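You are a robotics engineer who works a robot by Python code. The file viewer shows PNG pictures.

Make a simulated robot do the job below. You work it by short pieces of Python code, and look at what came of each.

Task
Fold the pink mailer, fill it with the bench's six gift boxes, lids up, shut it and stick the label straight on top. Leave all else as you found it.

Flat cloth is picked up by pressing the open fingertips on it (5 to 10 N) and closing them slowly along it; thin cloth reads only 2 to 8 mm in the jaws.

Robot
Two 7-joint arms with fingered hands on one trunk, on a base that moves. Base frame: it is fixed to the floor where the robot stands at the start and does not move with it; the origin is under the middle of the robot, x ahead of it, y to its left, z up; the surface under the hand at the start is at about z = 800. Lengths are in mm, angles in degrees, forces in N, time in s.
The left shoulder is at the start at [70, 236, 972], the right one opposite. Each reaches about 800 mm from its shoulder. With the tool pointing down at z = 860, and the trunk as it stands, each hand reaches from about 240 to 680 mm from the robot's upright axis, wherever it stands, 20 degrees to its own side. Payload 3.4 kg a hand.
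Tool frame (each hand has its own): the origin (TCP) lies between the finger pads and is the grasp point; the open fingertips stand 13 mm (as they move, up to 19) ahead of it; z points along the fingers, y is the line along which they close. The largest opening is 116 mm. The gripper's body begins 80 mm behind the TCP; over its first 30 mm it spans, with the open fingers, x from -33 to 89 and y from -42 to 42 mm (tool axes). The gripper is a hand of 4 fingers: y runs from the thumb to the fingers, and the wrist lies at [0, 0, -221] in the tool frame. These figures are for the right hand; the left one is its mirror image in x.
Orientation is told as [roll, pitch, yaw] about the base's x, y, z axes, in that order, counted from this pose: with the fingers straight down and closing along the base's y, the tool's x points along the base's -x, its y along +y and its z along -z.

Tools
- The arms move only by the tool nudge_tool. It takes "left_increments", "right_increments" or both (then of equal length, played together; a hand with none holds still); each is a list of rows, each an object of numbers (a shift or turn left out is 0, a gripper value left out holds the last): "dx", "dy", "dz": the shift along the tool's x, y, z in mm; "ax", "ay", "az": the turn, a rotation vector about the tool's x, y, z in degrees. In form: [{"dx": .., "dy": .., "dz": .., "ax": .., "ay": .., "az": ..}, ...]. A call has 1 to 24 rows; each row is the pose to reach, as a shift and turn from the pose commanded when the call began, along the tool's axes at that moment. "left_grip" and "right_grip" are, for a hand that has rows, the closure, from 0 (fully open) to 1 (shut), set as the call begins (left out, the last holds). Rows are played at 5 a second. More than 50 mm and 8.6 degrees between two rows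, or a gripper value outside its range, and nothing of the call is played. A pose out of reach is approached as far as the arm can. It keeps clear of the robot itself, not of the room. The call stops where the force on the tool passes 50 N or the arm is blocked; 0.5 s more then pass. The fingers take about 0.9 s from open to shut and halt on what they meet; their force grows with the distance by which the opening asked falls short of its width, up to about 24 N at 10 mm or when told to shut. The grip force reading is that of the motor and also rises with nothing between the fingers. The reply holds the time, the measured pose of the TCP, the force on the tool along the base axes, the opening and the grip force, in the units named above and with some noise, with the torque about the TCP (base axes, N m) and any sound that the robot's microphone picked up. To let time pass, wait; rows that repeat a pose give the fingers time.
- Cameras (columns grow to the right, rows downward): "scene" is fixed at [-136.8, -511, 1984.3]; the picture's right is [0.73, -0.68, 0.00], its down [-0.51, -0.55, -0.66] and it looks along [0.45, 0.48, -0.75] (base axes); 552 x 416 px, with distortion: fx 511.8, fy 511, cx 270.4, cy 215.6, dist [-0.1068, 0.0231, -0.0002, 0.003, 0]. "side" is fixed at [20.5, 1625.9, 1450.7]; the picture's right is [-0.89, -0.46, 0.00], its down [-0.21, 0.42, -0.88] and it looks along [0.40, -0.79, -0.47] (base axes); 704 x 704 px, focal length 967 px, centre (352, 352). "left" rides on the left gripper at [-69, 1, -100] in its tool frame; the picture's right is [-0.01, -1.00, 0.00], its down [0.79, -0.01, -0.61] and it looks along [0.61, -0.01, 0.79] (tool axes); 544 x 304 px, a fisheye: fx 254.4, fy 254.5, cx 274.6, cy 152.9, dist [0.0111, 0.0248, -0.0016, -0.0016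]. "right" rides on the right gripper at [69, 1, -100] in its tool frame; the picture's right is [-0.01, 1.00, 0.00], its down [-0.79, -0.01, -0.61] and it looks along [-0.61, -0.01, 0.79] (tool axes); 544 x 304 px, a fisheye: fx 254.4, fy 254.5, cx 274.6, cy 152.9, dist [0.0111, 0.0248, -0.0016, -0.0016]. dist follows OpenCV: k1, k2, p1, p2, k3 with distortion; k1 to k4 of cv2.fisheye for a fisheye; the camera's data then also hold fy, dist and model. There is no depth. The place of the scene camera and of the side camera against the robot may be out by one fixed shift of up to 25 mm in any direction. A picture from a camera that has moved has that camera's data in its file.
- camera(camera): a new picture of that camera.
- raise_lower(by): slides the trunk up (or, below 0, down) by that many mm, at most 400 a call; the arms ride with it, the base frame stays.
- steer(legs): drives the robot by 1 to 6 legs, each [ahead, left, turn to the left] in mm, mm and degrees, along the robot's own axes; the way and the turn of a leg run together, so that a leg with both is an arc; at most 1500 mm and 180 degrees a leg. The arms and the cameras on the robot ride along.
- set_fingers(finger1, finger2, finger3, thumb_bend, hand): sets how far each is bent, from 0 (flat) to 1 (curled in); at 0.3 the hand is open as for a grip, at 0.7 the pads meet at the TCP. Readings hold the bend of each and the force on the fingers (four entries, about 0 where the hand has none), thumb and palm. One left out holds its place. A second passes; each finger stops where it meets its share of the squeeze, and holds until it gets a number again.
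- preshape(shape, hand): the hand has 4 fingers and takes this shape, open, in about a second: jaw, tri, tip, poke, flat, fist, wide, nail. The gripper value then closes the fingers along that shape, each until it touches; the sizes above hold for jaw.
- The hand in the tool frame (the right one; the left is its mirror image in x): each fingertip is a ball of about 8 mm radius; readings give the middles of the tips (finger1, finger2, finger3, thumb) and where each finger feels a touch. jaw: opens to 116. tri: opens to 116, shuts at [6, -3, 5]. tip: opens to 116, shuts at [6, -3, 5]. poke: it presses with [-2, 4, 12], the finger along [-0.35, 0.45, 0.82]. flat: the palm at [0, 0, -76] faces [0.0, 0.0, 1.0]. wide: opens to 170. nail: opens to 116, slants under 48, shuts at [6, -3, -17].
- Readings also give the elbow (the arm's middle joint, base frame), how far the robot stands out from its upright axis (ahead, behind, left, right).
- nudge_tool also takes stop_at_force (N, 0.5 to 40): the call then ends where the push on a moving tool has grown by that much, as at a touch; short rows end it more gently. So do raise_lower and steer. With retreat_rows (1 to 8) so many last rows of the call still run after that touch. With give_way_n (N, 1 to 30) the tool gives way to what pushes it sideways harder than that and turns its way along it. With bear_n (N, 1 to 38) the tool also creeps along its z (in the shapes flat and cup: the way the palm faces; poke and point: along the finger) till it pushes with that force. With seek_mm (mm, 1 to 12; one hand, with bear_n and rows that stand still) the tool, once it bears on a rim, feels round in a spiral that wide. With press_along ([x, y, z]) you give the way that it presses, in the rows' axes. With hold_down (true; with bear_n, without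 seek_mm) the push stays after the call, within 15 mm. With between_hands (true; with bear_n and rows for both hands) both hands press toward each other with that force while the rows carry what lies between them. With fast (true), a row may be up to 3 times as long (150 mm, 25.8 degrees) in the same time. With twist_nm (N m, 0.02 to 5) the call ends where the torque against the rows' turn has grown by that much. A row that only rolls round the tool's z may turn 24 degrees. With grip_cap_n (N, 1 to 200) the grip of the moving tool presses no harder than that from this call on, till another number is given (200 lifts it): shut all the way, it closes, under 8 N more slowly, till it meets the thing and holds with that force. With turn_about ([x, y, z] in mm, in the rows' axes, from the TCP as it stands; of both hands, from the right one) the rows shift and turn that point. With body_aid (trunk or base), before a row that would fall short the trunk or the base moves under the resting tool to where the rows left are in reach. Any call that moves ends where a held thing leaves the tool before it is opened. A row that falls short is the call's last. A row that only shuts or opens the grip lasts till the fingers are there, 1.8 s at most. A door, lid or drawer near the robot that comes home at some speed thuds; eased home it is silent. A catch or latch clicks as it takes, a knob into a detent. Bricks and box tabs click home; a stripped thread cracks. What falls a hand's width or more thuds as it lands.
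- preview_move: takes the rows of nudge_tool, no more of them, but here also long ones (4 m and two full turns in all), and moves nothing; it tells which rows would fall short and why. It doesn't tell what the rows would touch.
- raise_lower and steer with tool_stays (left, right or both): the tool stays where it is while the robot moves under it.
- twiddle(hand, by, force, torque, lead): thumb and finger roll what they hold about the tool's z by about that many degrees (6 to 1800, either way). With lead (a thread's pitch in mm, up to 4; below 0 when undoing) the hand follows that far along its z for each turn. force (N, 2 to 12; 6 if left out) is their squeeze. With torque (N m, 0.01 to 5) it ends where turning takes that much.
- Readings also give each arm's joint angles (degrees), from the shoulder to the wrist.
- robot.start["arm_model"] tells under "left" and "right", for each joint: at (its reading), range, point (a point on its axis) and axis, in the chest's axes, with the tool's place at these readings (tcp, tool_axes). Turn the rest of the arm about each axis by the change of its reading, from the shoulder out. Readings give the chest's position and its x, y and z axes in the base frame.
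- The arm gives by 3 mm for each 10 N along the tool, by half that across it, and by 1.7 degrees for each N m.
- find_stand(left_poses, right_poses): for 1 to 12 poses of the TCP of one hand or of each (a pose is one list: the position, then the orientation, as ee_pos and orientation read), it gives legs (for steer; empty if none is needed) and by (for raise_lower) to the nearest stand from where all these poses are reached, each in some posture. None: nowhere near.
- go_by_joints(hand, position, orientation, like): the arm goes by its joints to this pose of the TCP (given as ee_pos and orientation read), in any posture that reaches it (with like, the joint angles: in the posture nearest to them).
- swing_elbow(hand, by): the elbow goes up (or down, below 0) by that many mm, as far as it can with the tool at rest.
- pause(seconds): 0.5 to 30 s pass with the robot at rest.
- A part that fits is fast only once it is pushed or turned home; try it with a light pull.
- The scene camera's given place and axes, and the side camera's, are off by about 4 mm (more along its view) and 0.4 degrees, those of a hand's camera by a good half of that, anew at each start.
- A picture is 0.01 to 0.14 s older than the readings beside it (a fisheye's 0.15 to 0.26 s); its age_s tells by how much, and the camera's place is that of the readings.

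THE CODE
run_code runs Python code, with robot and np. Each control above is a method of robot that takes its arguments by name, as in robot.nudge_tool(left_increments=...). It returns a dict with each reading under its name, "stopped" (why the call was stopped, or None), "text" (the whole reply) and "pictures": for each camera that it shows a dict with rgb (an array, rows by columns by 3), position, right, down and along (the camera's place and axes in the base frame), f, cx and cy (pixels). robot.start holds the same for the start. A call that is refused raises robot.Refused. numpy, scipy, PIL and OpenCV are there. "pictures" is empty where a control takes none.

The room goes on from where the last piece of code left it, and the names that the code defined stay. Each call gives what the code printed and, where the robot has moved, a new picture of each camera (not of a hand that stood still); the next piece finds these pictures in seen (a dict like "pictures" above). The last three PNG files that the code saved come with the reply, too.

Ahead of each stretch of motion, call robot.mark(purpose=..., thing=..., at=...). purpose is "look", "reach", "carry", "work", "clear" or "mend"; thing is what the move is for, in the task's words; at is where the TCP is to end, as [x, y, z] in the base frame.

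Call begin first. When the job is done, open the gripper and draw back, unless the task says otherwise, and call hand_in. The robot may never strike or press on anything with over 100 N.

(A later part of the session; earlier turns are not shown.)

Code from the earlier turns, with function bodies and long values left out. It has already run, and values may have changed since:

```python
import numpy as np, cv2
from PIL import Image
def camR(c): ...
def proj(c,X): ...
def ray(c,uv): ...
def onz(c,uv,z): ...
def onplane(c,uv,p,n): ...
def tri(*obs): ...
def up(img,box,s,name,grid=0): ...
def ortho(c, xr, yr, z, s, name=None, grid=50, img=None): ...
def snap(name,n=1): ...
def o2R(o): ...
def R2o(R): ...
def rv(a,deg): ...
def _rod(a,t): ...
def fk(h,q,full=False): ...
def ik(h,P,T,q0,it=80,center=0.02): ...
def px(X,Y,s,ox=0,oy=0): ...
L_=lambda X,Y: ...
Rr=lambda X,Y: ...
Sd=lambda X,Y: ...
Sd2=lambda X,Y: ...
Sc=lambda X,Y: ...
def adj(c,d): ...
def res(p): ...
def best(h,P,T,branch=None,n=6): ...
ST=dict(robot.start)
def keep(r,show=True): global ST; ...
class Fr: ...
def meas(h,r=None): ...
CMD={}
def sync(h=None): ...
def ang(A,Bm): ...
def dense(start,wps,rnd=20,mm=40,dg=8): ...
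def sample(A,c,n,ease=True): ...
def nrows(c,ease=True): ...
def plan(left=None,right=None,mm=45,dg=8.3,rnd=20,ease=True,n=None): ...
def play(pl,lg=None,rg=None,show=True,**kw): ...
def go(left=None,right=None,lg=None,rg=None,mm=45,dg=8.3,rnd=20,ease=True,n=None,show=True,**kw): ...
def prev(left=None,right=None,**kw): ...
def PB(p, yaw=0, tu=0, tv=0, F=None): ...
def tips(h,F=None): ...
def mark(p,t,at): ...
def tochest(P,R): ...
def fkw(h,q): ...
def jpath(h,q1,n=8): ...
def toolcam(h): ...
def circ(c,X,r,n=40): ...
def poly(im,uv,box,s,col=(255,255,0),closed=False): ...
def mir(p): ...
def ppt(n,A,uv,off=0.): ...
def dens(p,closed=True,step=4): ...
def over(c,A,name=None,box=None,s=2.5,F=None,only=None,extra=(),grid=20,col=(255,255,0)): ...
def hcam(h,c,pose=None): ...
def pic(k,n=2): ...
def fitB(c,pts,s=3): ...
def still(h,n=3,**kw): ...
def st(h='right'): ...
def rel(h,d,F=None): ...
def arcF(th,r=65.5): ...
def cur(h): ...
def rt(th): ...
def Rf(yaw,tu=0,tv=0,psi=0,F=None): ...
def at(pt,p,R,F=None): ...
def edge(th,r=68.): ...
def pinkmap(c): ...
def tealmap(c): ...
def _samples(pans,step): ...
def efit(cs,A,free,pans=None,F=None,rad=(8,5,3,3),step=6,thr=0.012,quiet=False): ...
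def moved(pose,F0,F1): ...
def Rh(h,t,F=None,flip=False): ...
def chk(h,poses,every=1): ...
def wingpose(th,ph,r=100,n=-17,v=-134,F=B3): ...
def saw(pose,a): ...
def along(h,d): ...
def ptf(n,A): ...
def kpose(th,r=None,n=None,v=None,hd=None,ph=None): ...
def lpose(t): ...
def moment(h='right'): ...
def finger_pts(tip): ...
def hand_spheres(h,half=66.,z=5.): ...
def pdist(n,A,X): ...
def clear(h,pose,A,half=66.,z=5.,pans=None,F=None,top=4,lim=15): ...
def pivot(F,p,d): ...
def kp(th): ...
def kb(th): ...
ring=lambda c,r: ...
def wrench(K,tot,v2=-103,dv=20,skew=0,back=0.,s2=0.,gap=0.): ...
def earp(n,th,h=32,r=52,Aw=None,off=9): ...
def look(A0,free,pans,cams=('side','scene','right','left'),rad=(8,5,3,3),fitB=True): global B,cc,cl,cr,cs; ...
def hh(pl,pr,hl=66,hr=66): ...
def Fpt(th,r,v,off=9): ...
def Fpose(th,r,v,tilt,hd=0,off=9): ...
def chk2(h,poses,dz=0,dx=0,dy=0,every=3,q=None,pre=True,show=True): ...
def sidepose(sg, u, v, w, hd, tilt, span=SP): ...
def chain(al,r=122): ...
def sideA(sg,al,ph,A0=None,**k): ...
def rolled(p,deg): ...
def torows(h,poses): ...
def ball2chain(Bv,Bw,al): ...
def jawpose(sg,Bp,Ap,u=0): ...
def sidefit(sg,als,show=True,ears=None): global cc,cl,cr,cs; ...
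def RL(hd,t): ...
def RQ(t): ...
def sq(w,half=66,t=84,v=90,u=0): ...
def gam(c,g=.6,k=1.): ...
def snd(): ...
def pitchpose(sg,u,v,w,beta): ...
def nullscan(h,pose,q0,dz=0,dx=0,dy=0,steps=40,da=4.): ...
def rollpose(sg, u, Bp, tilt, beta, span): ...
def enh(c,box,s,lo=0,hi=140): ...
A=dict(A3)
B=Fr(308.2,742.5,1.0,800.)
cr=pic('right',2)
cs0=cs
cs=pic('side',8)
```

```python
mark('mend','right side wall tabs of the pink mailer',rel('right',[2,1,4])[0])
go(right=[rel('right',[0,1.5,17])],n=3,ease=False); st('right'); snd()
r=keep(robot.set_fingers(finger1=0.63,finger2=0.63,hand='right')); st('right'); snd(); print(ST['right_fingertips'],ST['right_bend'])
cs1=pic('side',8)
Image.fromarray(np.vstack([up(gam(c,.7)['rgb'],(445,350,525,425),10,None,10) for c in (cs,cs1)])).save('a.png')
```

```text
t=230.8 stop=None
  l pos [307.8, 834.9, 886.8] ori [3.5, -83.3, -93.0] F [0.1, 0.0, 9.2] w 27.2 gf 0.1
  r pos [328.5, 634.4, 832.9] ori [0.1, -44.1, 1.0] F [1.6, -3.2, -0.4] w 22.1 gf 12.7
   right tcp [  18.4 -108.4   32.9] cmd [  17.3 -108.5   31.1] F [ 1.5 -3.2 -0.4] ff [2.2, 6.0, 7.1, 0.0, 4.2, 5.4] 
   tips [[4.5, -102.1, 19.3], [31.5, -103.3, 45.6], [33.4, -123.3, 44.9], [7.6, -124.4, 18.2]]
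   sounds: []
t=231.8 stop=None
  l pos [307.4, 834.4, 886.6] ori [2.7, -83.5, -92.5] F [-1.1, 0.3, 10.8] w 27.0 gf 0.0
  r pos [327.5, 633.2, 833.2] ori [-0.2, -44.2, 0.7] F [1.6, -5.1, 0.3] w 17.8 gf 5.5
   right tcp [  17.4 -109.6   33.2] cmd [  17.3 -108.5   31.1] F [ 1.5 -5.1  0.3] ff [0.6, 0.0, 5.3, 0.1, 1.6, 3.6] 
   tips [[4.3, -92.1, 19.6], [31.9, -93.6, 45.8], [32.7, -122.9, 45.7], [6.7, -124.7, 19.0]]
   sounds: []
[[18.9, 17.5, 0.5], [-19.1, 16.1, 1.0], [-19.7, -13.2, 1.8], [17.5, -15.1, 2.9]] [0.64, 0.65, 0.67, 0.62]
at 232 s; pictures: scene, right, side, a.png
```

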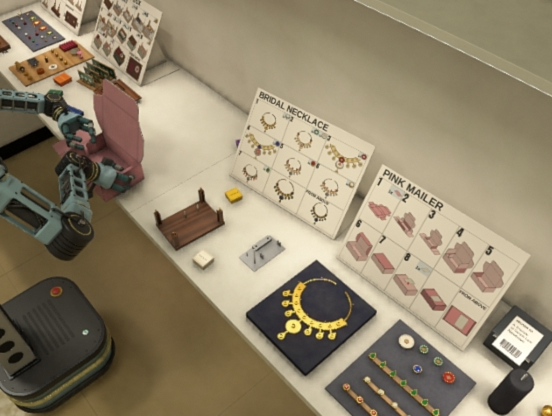

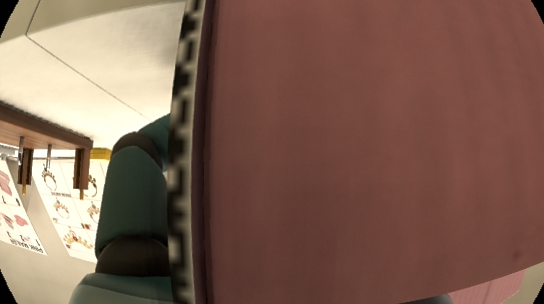

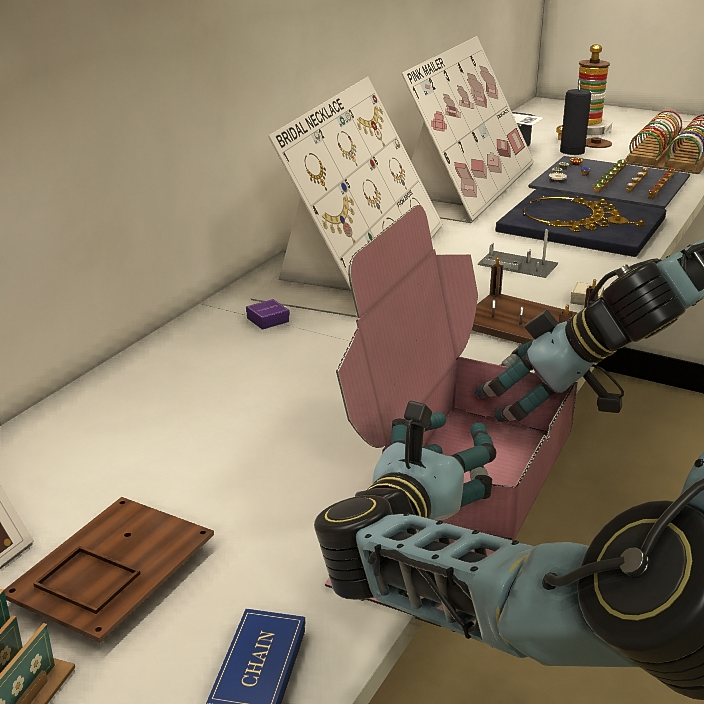

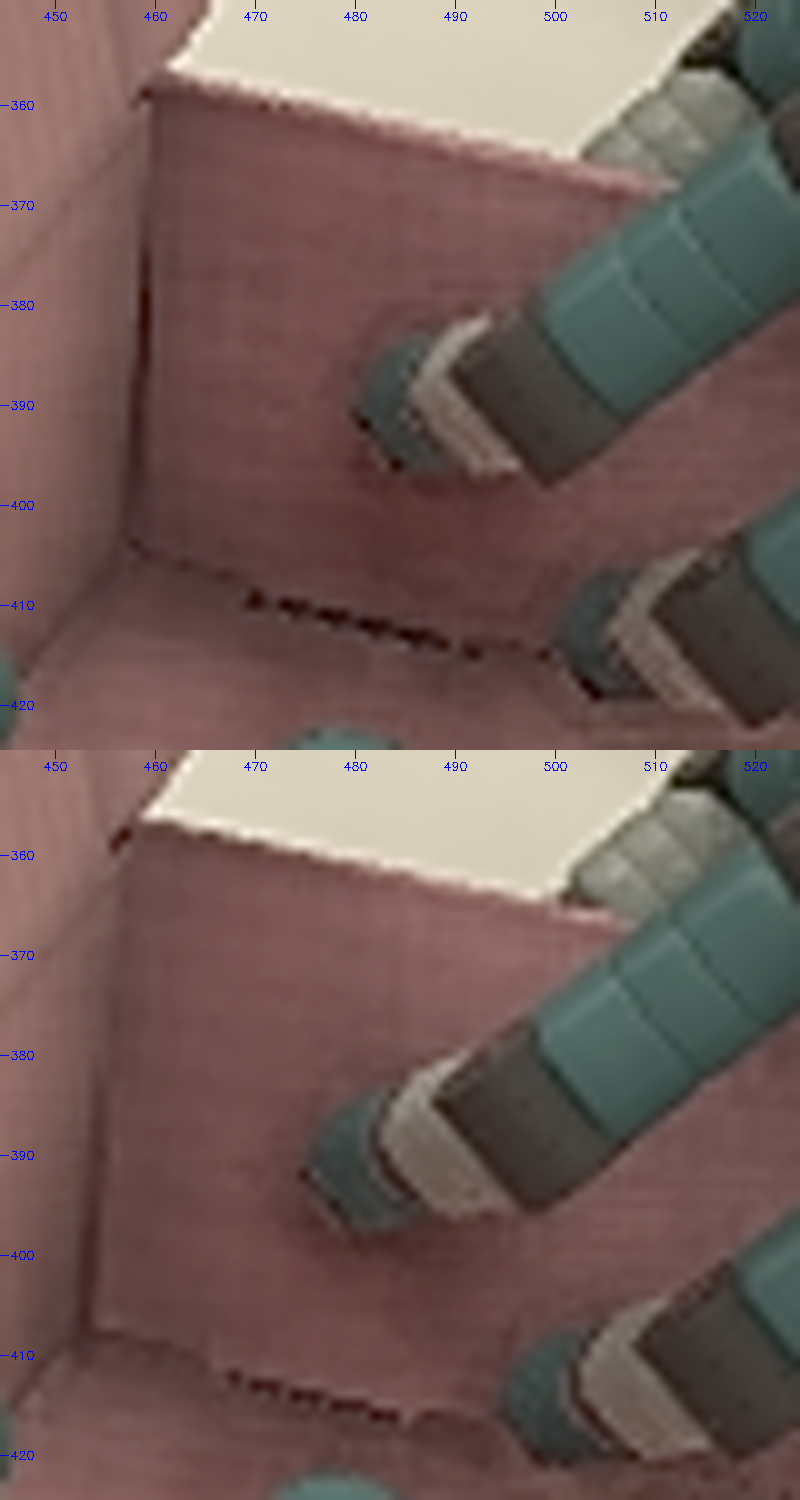

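```python
go(right=[rel('right',[1,-2,-9.5])],n=3,ease=False); st('right'); snd()
cs2=pic('side',8)
r=keep(robot.set_fingers(finger1=0.69,finger2=0.67,hand='right')); st('right'); snd(); print(ST['right_fingertips'],ST['right_bend'])
cs3=pic('side',8)
Image.fromarray(np.vstack([up(gam(c,.7)['rgb'],(445,350,525,425),10,None,10) for c in (cs2,cs3)])).save('a.png')
```

```text
t=233.1 stop=None
  l pos [307.0, 834.9, 886.1] ori [3.3, -83.4, -92.9] F [0.4, -0.5, 11.5] w 26.6 gf 0.1
  r pos [327.9, 631.9, 829.0] ori [-0.2, -43.5, 0.5] F [1.0, -2.8, 17.8] w 18.1 gf 11.2
   right tcp [  17.8 -110.9   29. ] cmd [  18.3 -110.5   21.6] F [ 1.  -2.8 17.8] ff [0.5, 0.1, 6.6, 0.0, 1.2, 14.8] 
   tips [[5.0, -91.5, 15.8], [33.1, -93.4, 41.0], [31.8, -123.2, 41.7], [5.4, -124.8, 15.4]]
   sounds: []
t=234.2 stop=None
  l pos [307.1, 834.9, 886.2] ori [3.3, -83.4, -92.9] F [0.4, 0.5, 10.0] w 26.8 gf 0.0
  r pos [327.9, 631.9, 828.9] ori [-0.2, -43.6, 0.5] F [1.8, -3.6, 19.1] w 15.3 gf 12.0
   right tcp [  17.8 -110.9   28.9] cmd [  18.3 -110.5   21.6] F [ 1.7 -3.6 19.1] ff [0.2, 1.5, 7.2, 0.0, 1.4, 13.6] 
   tips [[4.9, -94.4, 14.0], [35.1, -98.1, 38.2], [31.8, -123.2, 41.6], [5.5, -124.8, 15.3]]
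   sounds: []
[[19.7, 16.4, 1.8], [-18.9, 13.0, 5.1], [-19.0, -12.1, 0.6], [18.2, -14.0, 1.5]] [0.65, 0.66, 0.68, 0.63]
at 234 s; pictures: scene, right, side, a.png
```

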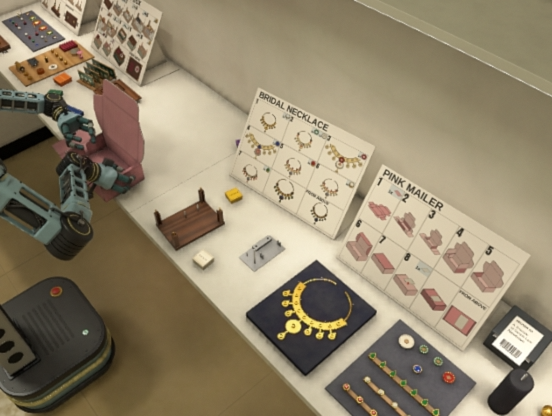

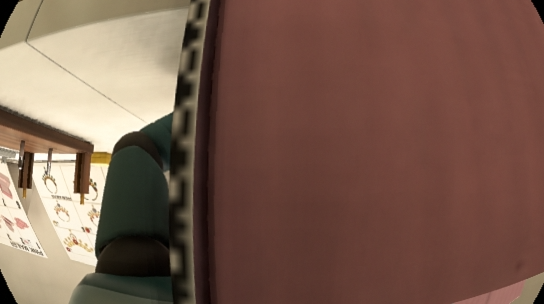

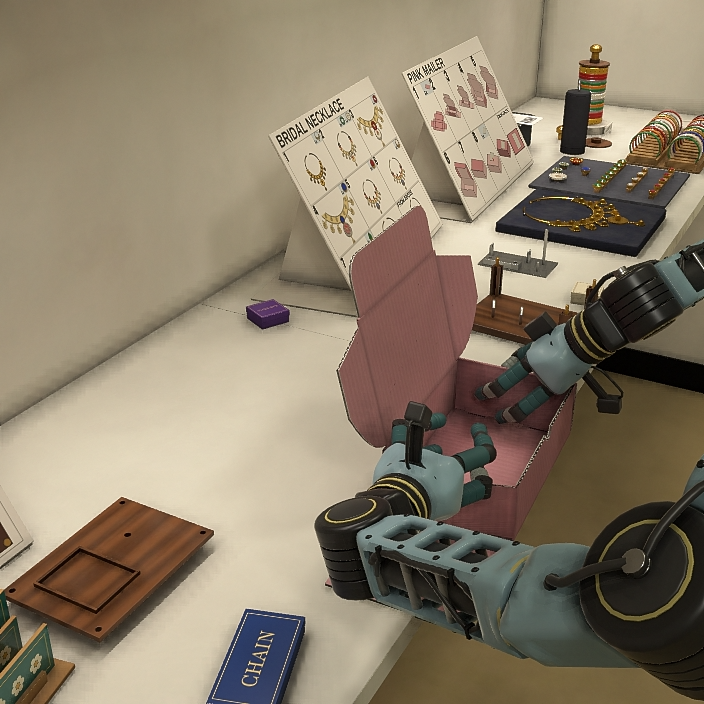

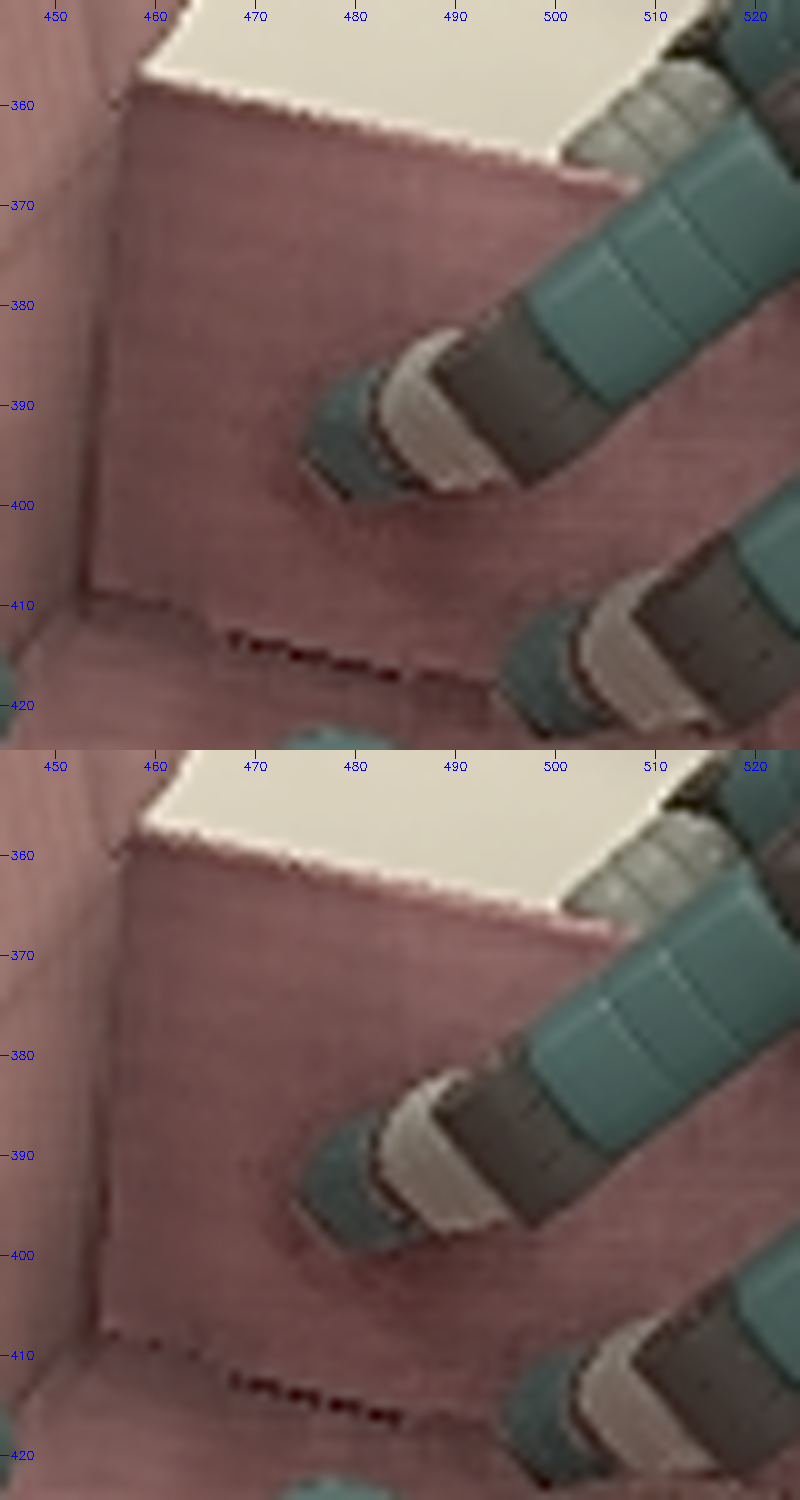

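```python
def turn_about(h,pt,axis,deg,d=(0,0,0)):
    P,R=CMD[h]; c=P+R@np.asarray(pt,float); Q=B.R@rv(axis,deg)@B.R.T
    return c+Q@(P-c)+B.R@np.asarray(d,float),Q@R
P=turn_about('right',(30,0,-79),[0,1,0],-4,(0,-1,-6.5))
pl={'right':plan(right=[P],n=4,ease=False)['right'],'left':[rel('left',[0,0,-1.5])]*4}
play(pl); st('right'); st('left'); snd()
cs2=pic('side',8)
r=keep(robot.set_fingers(finger1=0.73,finger2=0.70,hand='right')); st('right'); snd(); print(ST['right_fingertips'],ST['right_bend'])
cs3=pic('side',8)
Image.fromarray(np.vstack([up(gam(c,.7)['rgb'],(445,350,525,425),10,None,10) for c in (cs2,cs3)])).save('a.png')
```

```text
t=235.6 stop=None
  l pos [306.5, 834.9, 886.3] ori [7.6, -83.2, -97.2] F [-0.6, -0.3, 16.1] w 26.8 gf 0.0
  r pos [326.7, 632.8, 829.9] ori [-0.1, -45.5, 0.5] F [3.9, -3.8, 27.3] w 15.0 gf 19.4
   right tcp [  16.6 -110.    29.9] cmd [  20.5 -111.5   20.5] F [ 3.8 -3.9 27.3] ff [0.0, 1.5, 6.8, 0.0, 1.8, 28.7] 
   tips [[4.2, -93.5, 14.6], [33.5, -97.7, 39.7], [30.7, -123.5, 43.0], [4.8, -123.9, 15.9]]
   left tcp [-0.1 92.4 86.3] cmd [ 0.6 94.5 81.2] F [-0.6 -0.3 16.1] ff [0.1, 11.4, 5.1, 0.1, 0.1, 0.0] 
   tips [[21.7, 86.2, 105.3], [21.3, 91.0, 67.5], [-21.7, 89.7, 66.4], [-22.5, 85.9, 104.0]]
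   sounds: []
t=236.5 stop=None
  l pos [306.1, 835.5, 888.5] ori [6.9, -83.4, -96.6] F [-2.6, -0.5, 15.4] w 26.7 gf 0.1
  r pos [328.7, 633.4, 830.3] ori [0.1, -45.6, 0.8] F [2.2, -1.1, 26.8] w 12.1 gf 19.9
   right tcp [  18.6 -109.4   30.3] cmd [  20.5 -111.5   20.5] F [ 2.2 -1.1 26.8] ff [1.9, 3.7, 6.4, 0.0, 2.5, 26.0] 
   tips [[9.0, -96.9, 13.5], [36.5, -99.7, 40.2], [32.9, -123.8, 42.5], [6.8, -122.7, 16.0]]
   sounds: []
[[18.8, 12.5, 4.9], [-19.6, 9.8, 5.9], [-18.7, -14.3, 1.7], [18.4, -13.3, 1.6]] [0.67, 0.68, 0.67, 0.62]
at 237 s; pictures: scene, right, left, side, a.png
```

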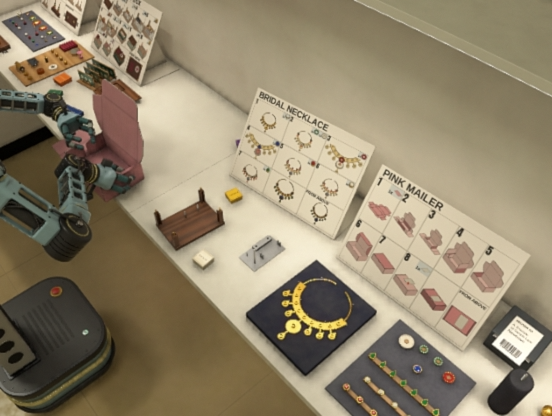

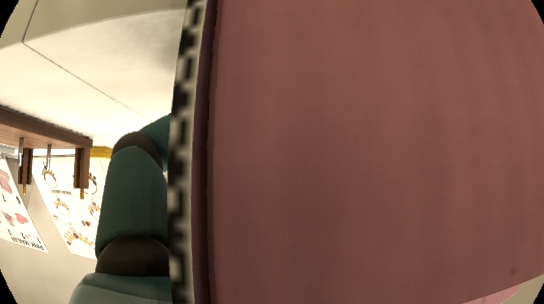

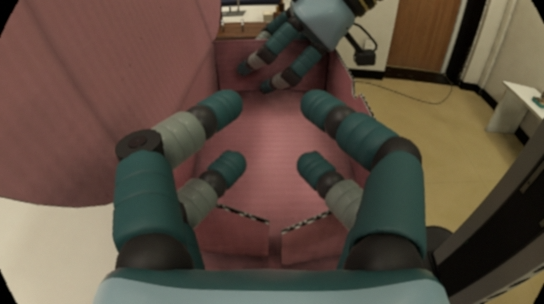

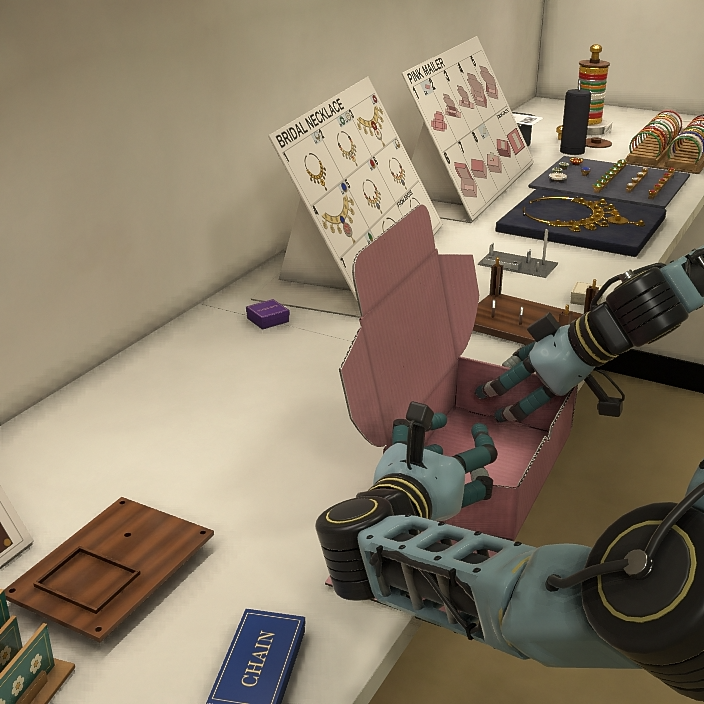

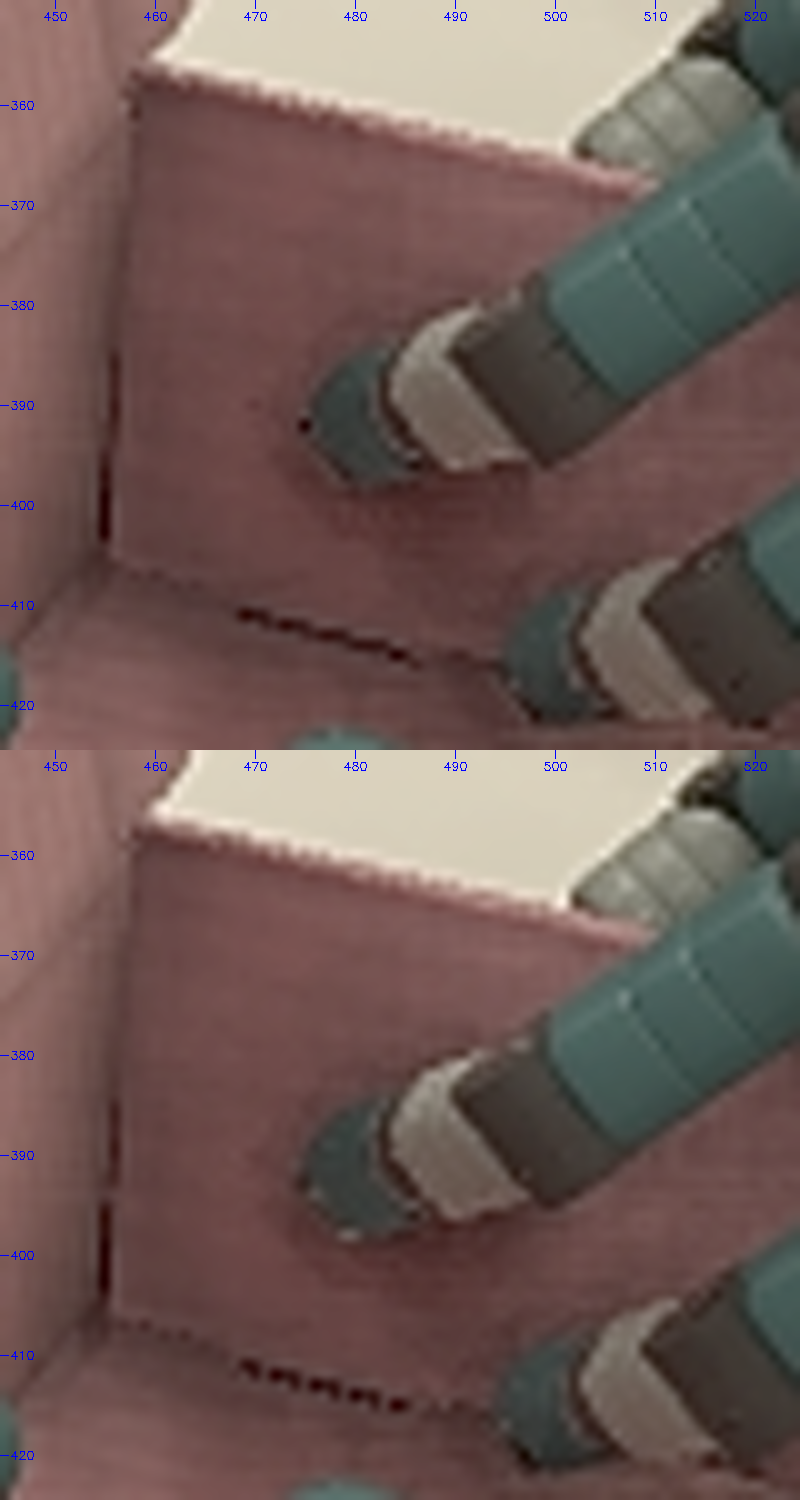

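```python
r=keep(robot.set_fingers(finger1=0.80,finger2=0.75,hand='right')); st('right'); snd(); print(ST['right_fingertips'],ST['right_bend'])
cs4=pic('side',8)
Image.fromarray(np.vstack([up(gam(c,.7)['rgb'],(445,350,525,425),10,None,10) for c in (cs3,cs4)])).save('a.png')
```

```text
t=237.6 stop=None
  l pos [306.0, 835.6, 888.5] ori [6.8, -83.5, -96.5] F [-1.7, -1.0, 15.8] w 26.7 gf 0.1
  r pos [328.7, 633.9, 830.4] ori [0.3, -45.4, 0.9] F [3.2, -0.2, 25.5] w 11.5 gf 20.6
   right tcp [  18.6 -108.9   30.4] cmd [  20.5 -111.5   20.5] F [ 3.2 -0.3 25.5] ff [3.6, 3.0, 5.2, 0.0, 2.9, 26.0] 
   tips [[9.3, -98.5, 13.6], [36.5, -99.1, 40.2], [33.0, -123.3, 42.5], [7.8, -123.9, 16.2]]
   sounds: []
[[18.5, 10.4, 5.2], [-19.6, 9.8, 5.9], [-18.7, -14.3, 1.7], [17.7, -15.0, 2.2]] [0.68, 0.68, 0.67, 0.62]
at 238 s; pictures: scene, side, a.png
```

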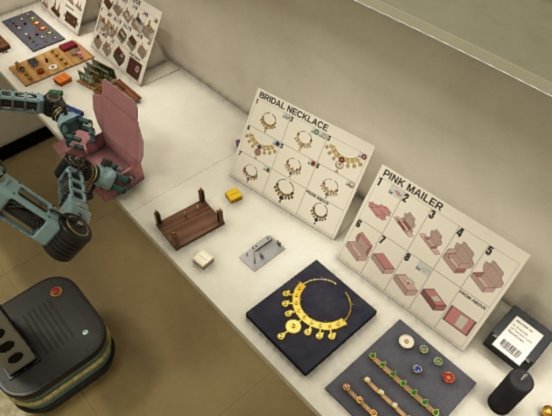

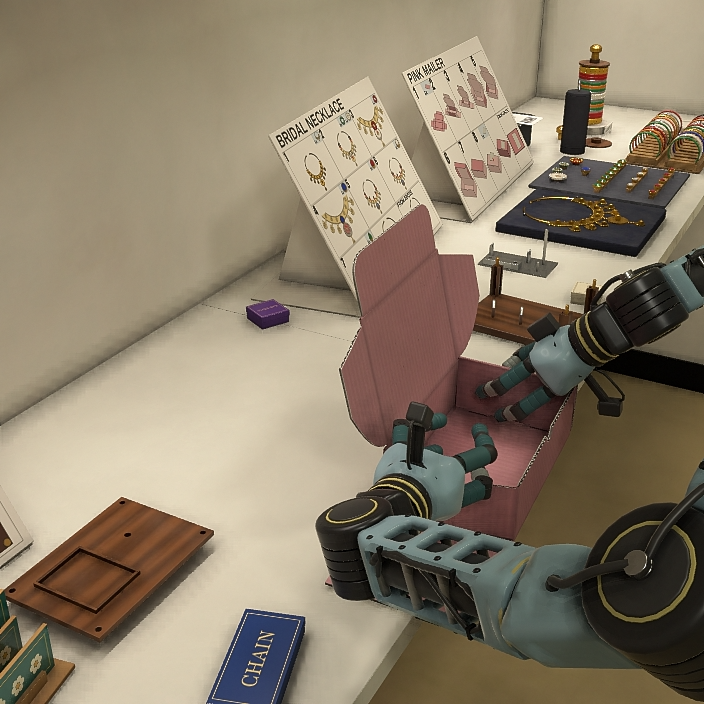

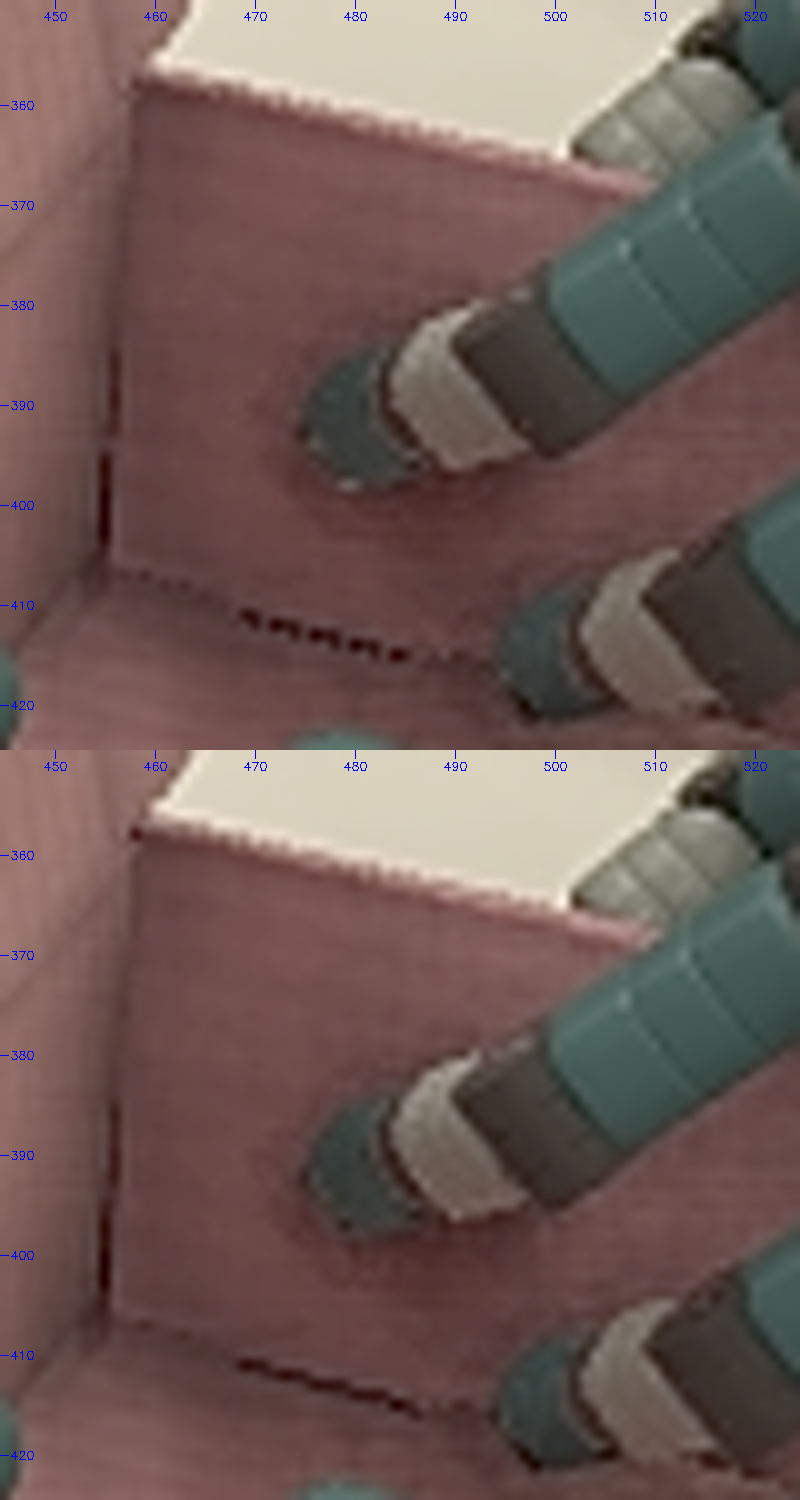

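```python
cs={k:pic(k,3) for k in ['scene','side','left','right']}
print(B.o,B.yaw,A)
st('right'); st('left')
print({k:ST[k] for k in ST if k.startswith('right') })
up(cs['right']['rgb'],(0,0,544,304),2.2,'a.png',40)
up(cs['left']['rgb'],(0,0,544,304),2.2,'b.png',40)
uv=proj(cs['side'],B.w(np.array([0,0,30.])));print(uv)
x,y=int(uv[0]),int(uv[1])
up(cs['side']['rgb'],(max(x-130,0),y-150,x+130,y+110),4,'c.png',20)
```

```text
[308.2 742.5 800. ] 1.0 {'K': np.float64(90.63247760630914), 'lid': -12.638270912015711, 'wR': 15.575967015815326, 'wL': 1.7726949432699324, 'T': 0.950733510047984, 'ekL': 90, 'ekR': 90, 'F': np.float64(94.8293874565696), 'efL': 90, 'efR': 90, 'oR': np.float64(74.82819465531544), 'sR': 62.5, 'iR': np.float64(62.078500717921585)}
   right tcp [  18.6 -108.9   30.4] cmd [  20.5 -111.5   20.5] F [ 3.2 -0.3 25.5] ff [3.6, 3.0, 5.2, 0.0, 2.9, 26.0] 
   tips [[9.3, -98.5, 13.6], [36.5, -99.1, 40.2], [33.0, -123.3, 42.5], [7.8, -123.9, 16.2]]
   left tcp [-0.6 93.1 88.5] cmd [ 0.6 94.5 81.2] F [-1.7 -1.  15.8] ff [0.0, 10.7, 5.2, 0.0, 0.0, 0.0] 
   tips [[21.3, 87.0, 107.5], [21.7, 89.6, 69.6], [-21.9, 91.7, 68.4], [-23.0, 86.7, 106.3]]
{'right_ee_pos': [328.7, 633.9, 830.4], 'right_orientation': [0.3, -45.4, 0.9], 'right_force': [3.2, -0.2, 25.5], 'right_torque': [-0.05, 2.3, -0.09], 'right_gripper_width': 11.5, 'right_finger_force': 20.6, 'right_shape': 'fingers', 'right_bend': [0.68, 0.68, 0.67, 0.62], 'right_finger forces': [3.6, 3.0, 5.2, 0.0, 2.9, 26.0], 'right_fingertips': [[18.5, 10.4, 5.2], [-19.6, 9.8, 5.9], [-18.7, -14.3, 1.7], [17.7, -15.0, 2.2]], 'right_joint angles': [27.2, 40.2, -71.0, 113.4, -5.6, -68.6, -14.0], 'right_elbow': [34.2, 365.1, 1034.4], "right joints allow a turn about the tool's z of": [200.0, -220.0], 'right_mean force': [3.31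, -0.85, 26.32], 'right_touch': [[19.3, 5.4, 4.3], [-18.8, 3.4, 5.4], [-19.0, -8.1, 1.9], [19.1, -8.4, 2.2]]}
[481.71410013 446.02746719]
at 238 s; pictures: a.png, b.png, c.png
```

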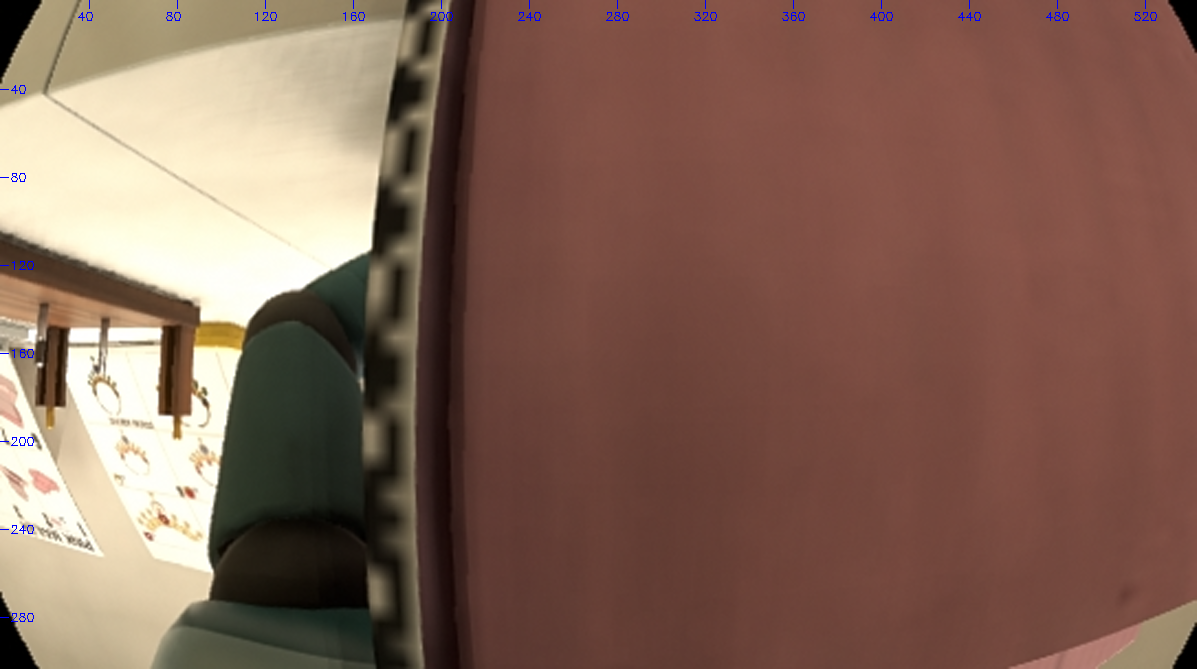

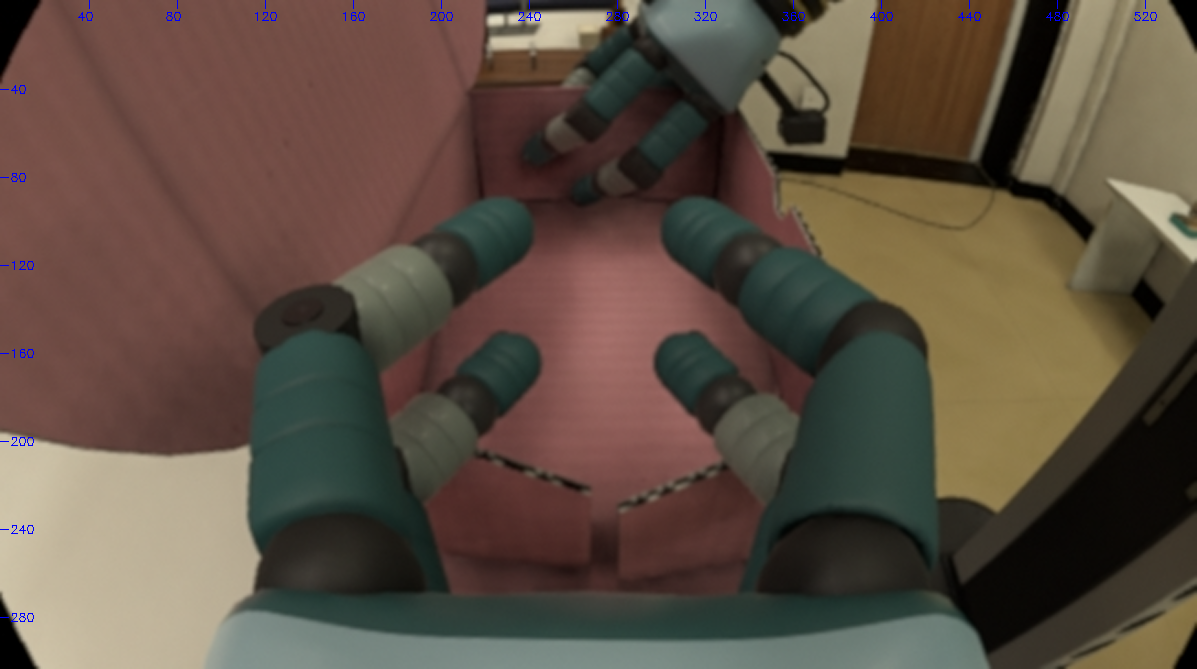

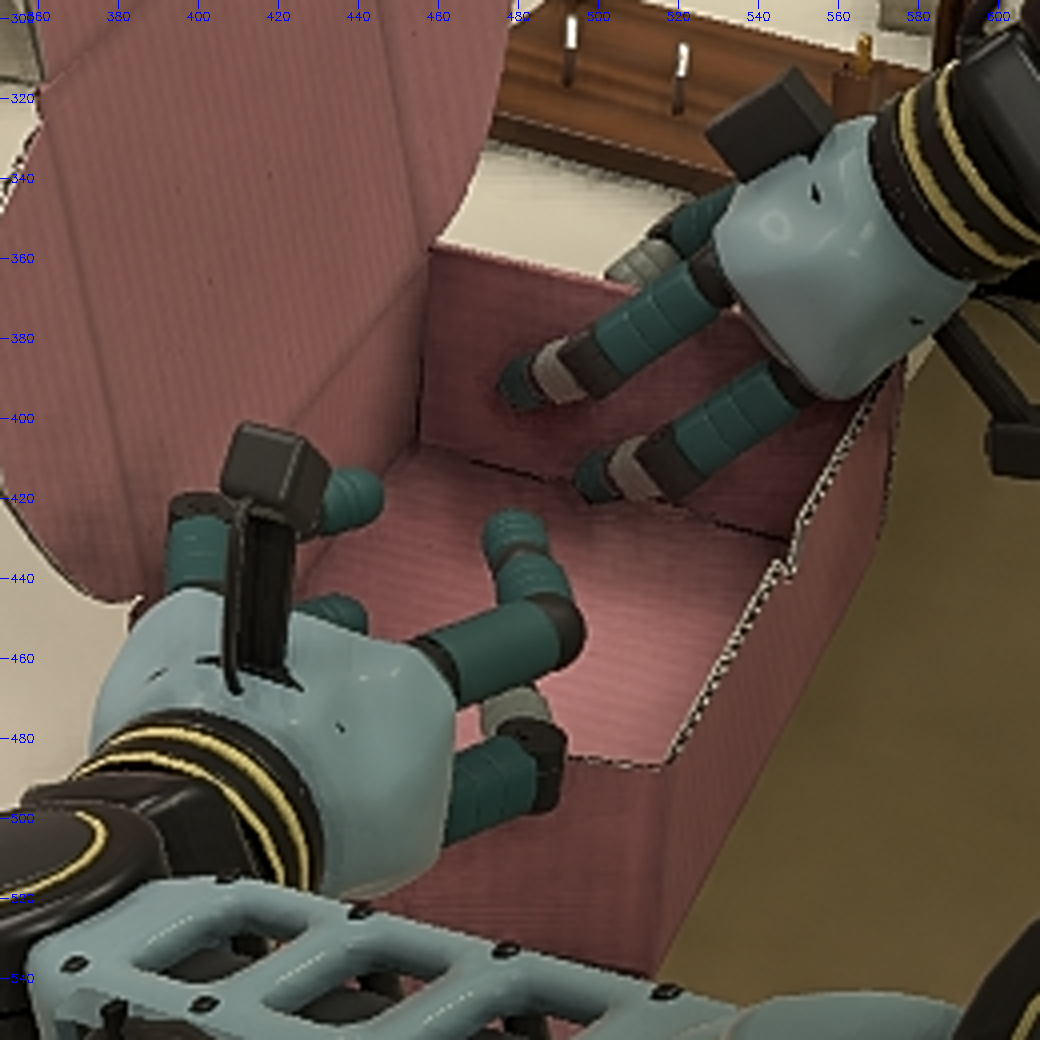

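```python
mark('work','pink mailer: press right inner wall out and down',meas('right')[0])
r=still('right',1,grip_cap_n=30)
r=keep(robot.set_fingers(finger1=0.85,finger2=0.85,hand='right')); snd(); st('right'); print(ST['right_bend'],ST['right_fingertips'])
```

```text
t=237.9 stop=None
  l pos [306.1, 835.6, 888.5] ori [6.9, -83.4, -96.5] F [-1.3, -0.8, 15.3] w 27.3 gf 0.1
  r pos [328.7, 633.9, 830.4] ori [0.3, -45.4, 0.9] F [3.3, -0.8, 26.8] w 11.5 gf 20.3
t=238.8 stop=None
  l pos [306.1, 835.7, 888.5] ori [7.2, -83.4, -96.9] F [-1.1, 0.2, 15.9] w 27.3 gf 0.1
  r pos [327.2, 634.1, 830.2] ori [0.3, -45.4, 0.9] F [2.6, 0.1, 26.1] w 10.0 gf 23.0
   sounds: []
   right tcp [  17.1 -108.7   30.2] cmd [  20.5 -111.5   20.5] F [ 2.6  0.1 26.1] ff [5.1, 4.1, 5.7, 0.0, 3.6, 26.8] 
   tips [[7.1, -98.0, 13.6], [33.5, -99.9, 40.5], [31.8, -123.7, 43.1], [6.3, -123.7, 16.0]]
[0.69, 0.7, 0.66, 0.62] [[18.9, 10.7, 4.6], [-18.8, 8.8, 4.5], [-19.5, -15.0, 1.3], [17.7, -15.0, 2.2]]
at 239 s; pictures: scene, side
```

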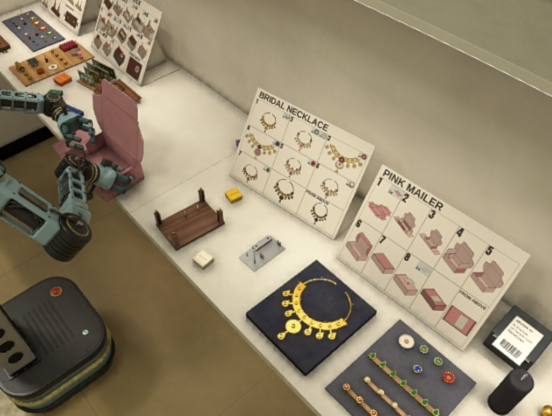

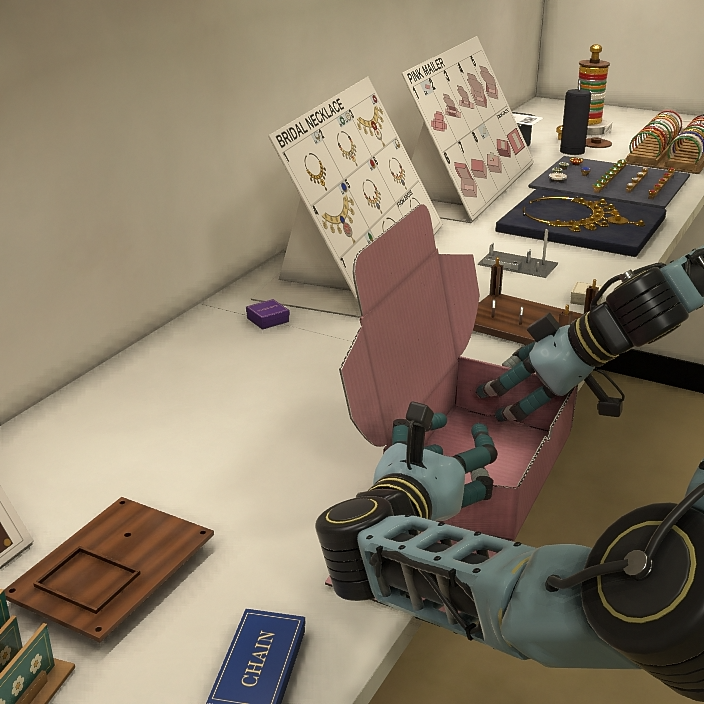

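```python
cs={k:pic(k,8) for k in ['side','left']}
up(gam(cs['side'],0.7)['rgb'] if isinstance(gam(cs['side'],0.7),dict) else gam(cs['side'],0.7),(445,345,585,455),8,'a.png',10)
g=gam(cs['left'],0.6)
up(g['rgb'] if isinstance(g,dict) else g,(200,25,350,110),8,'b.png',10)
A1=sideA(-1,90,180,A,F=90,K=90)
over(cs['side'],A1,'c.png',(445,345,585,455),8,only=['base','iR','oR','sR'])
```

```text
at 239 s; pictures: a.png, b.png, c.png
```

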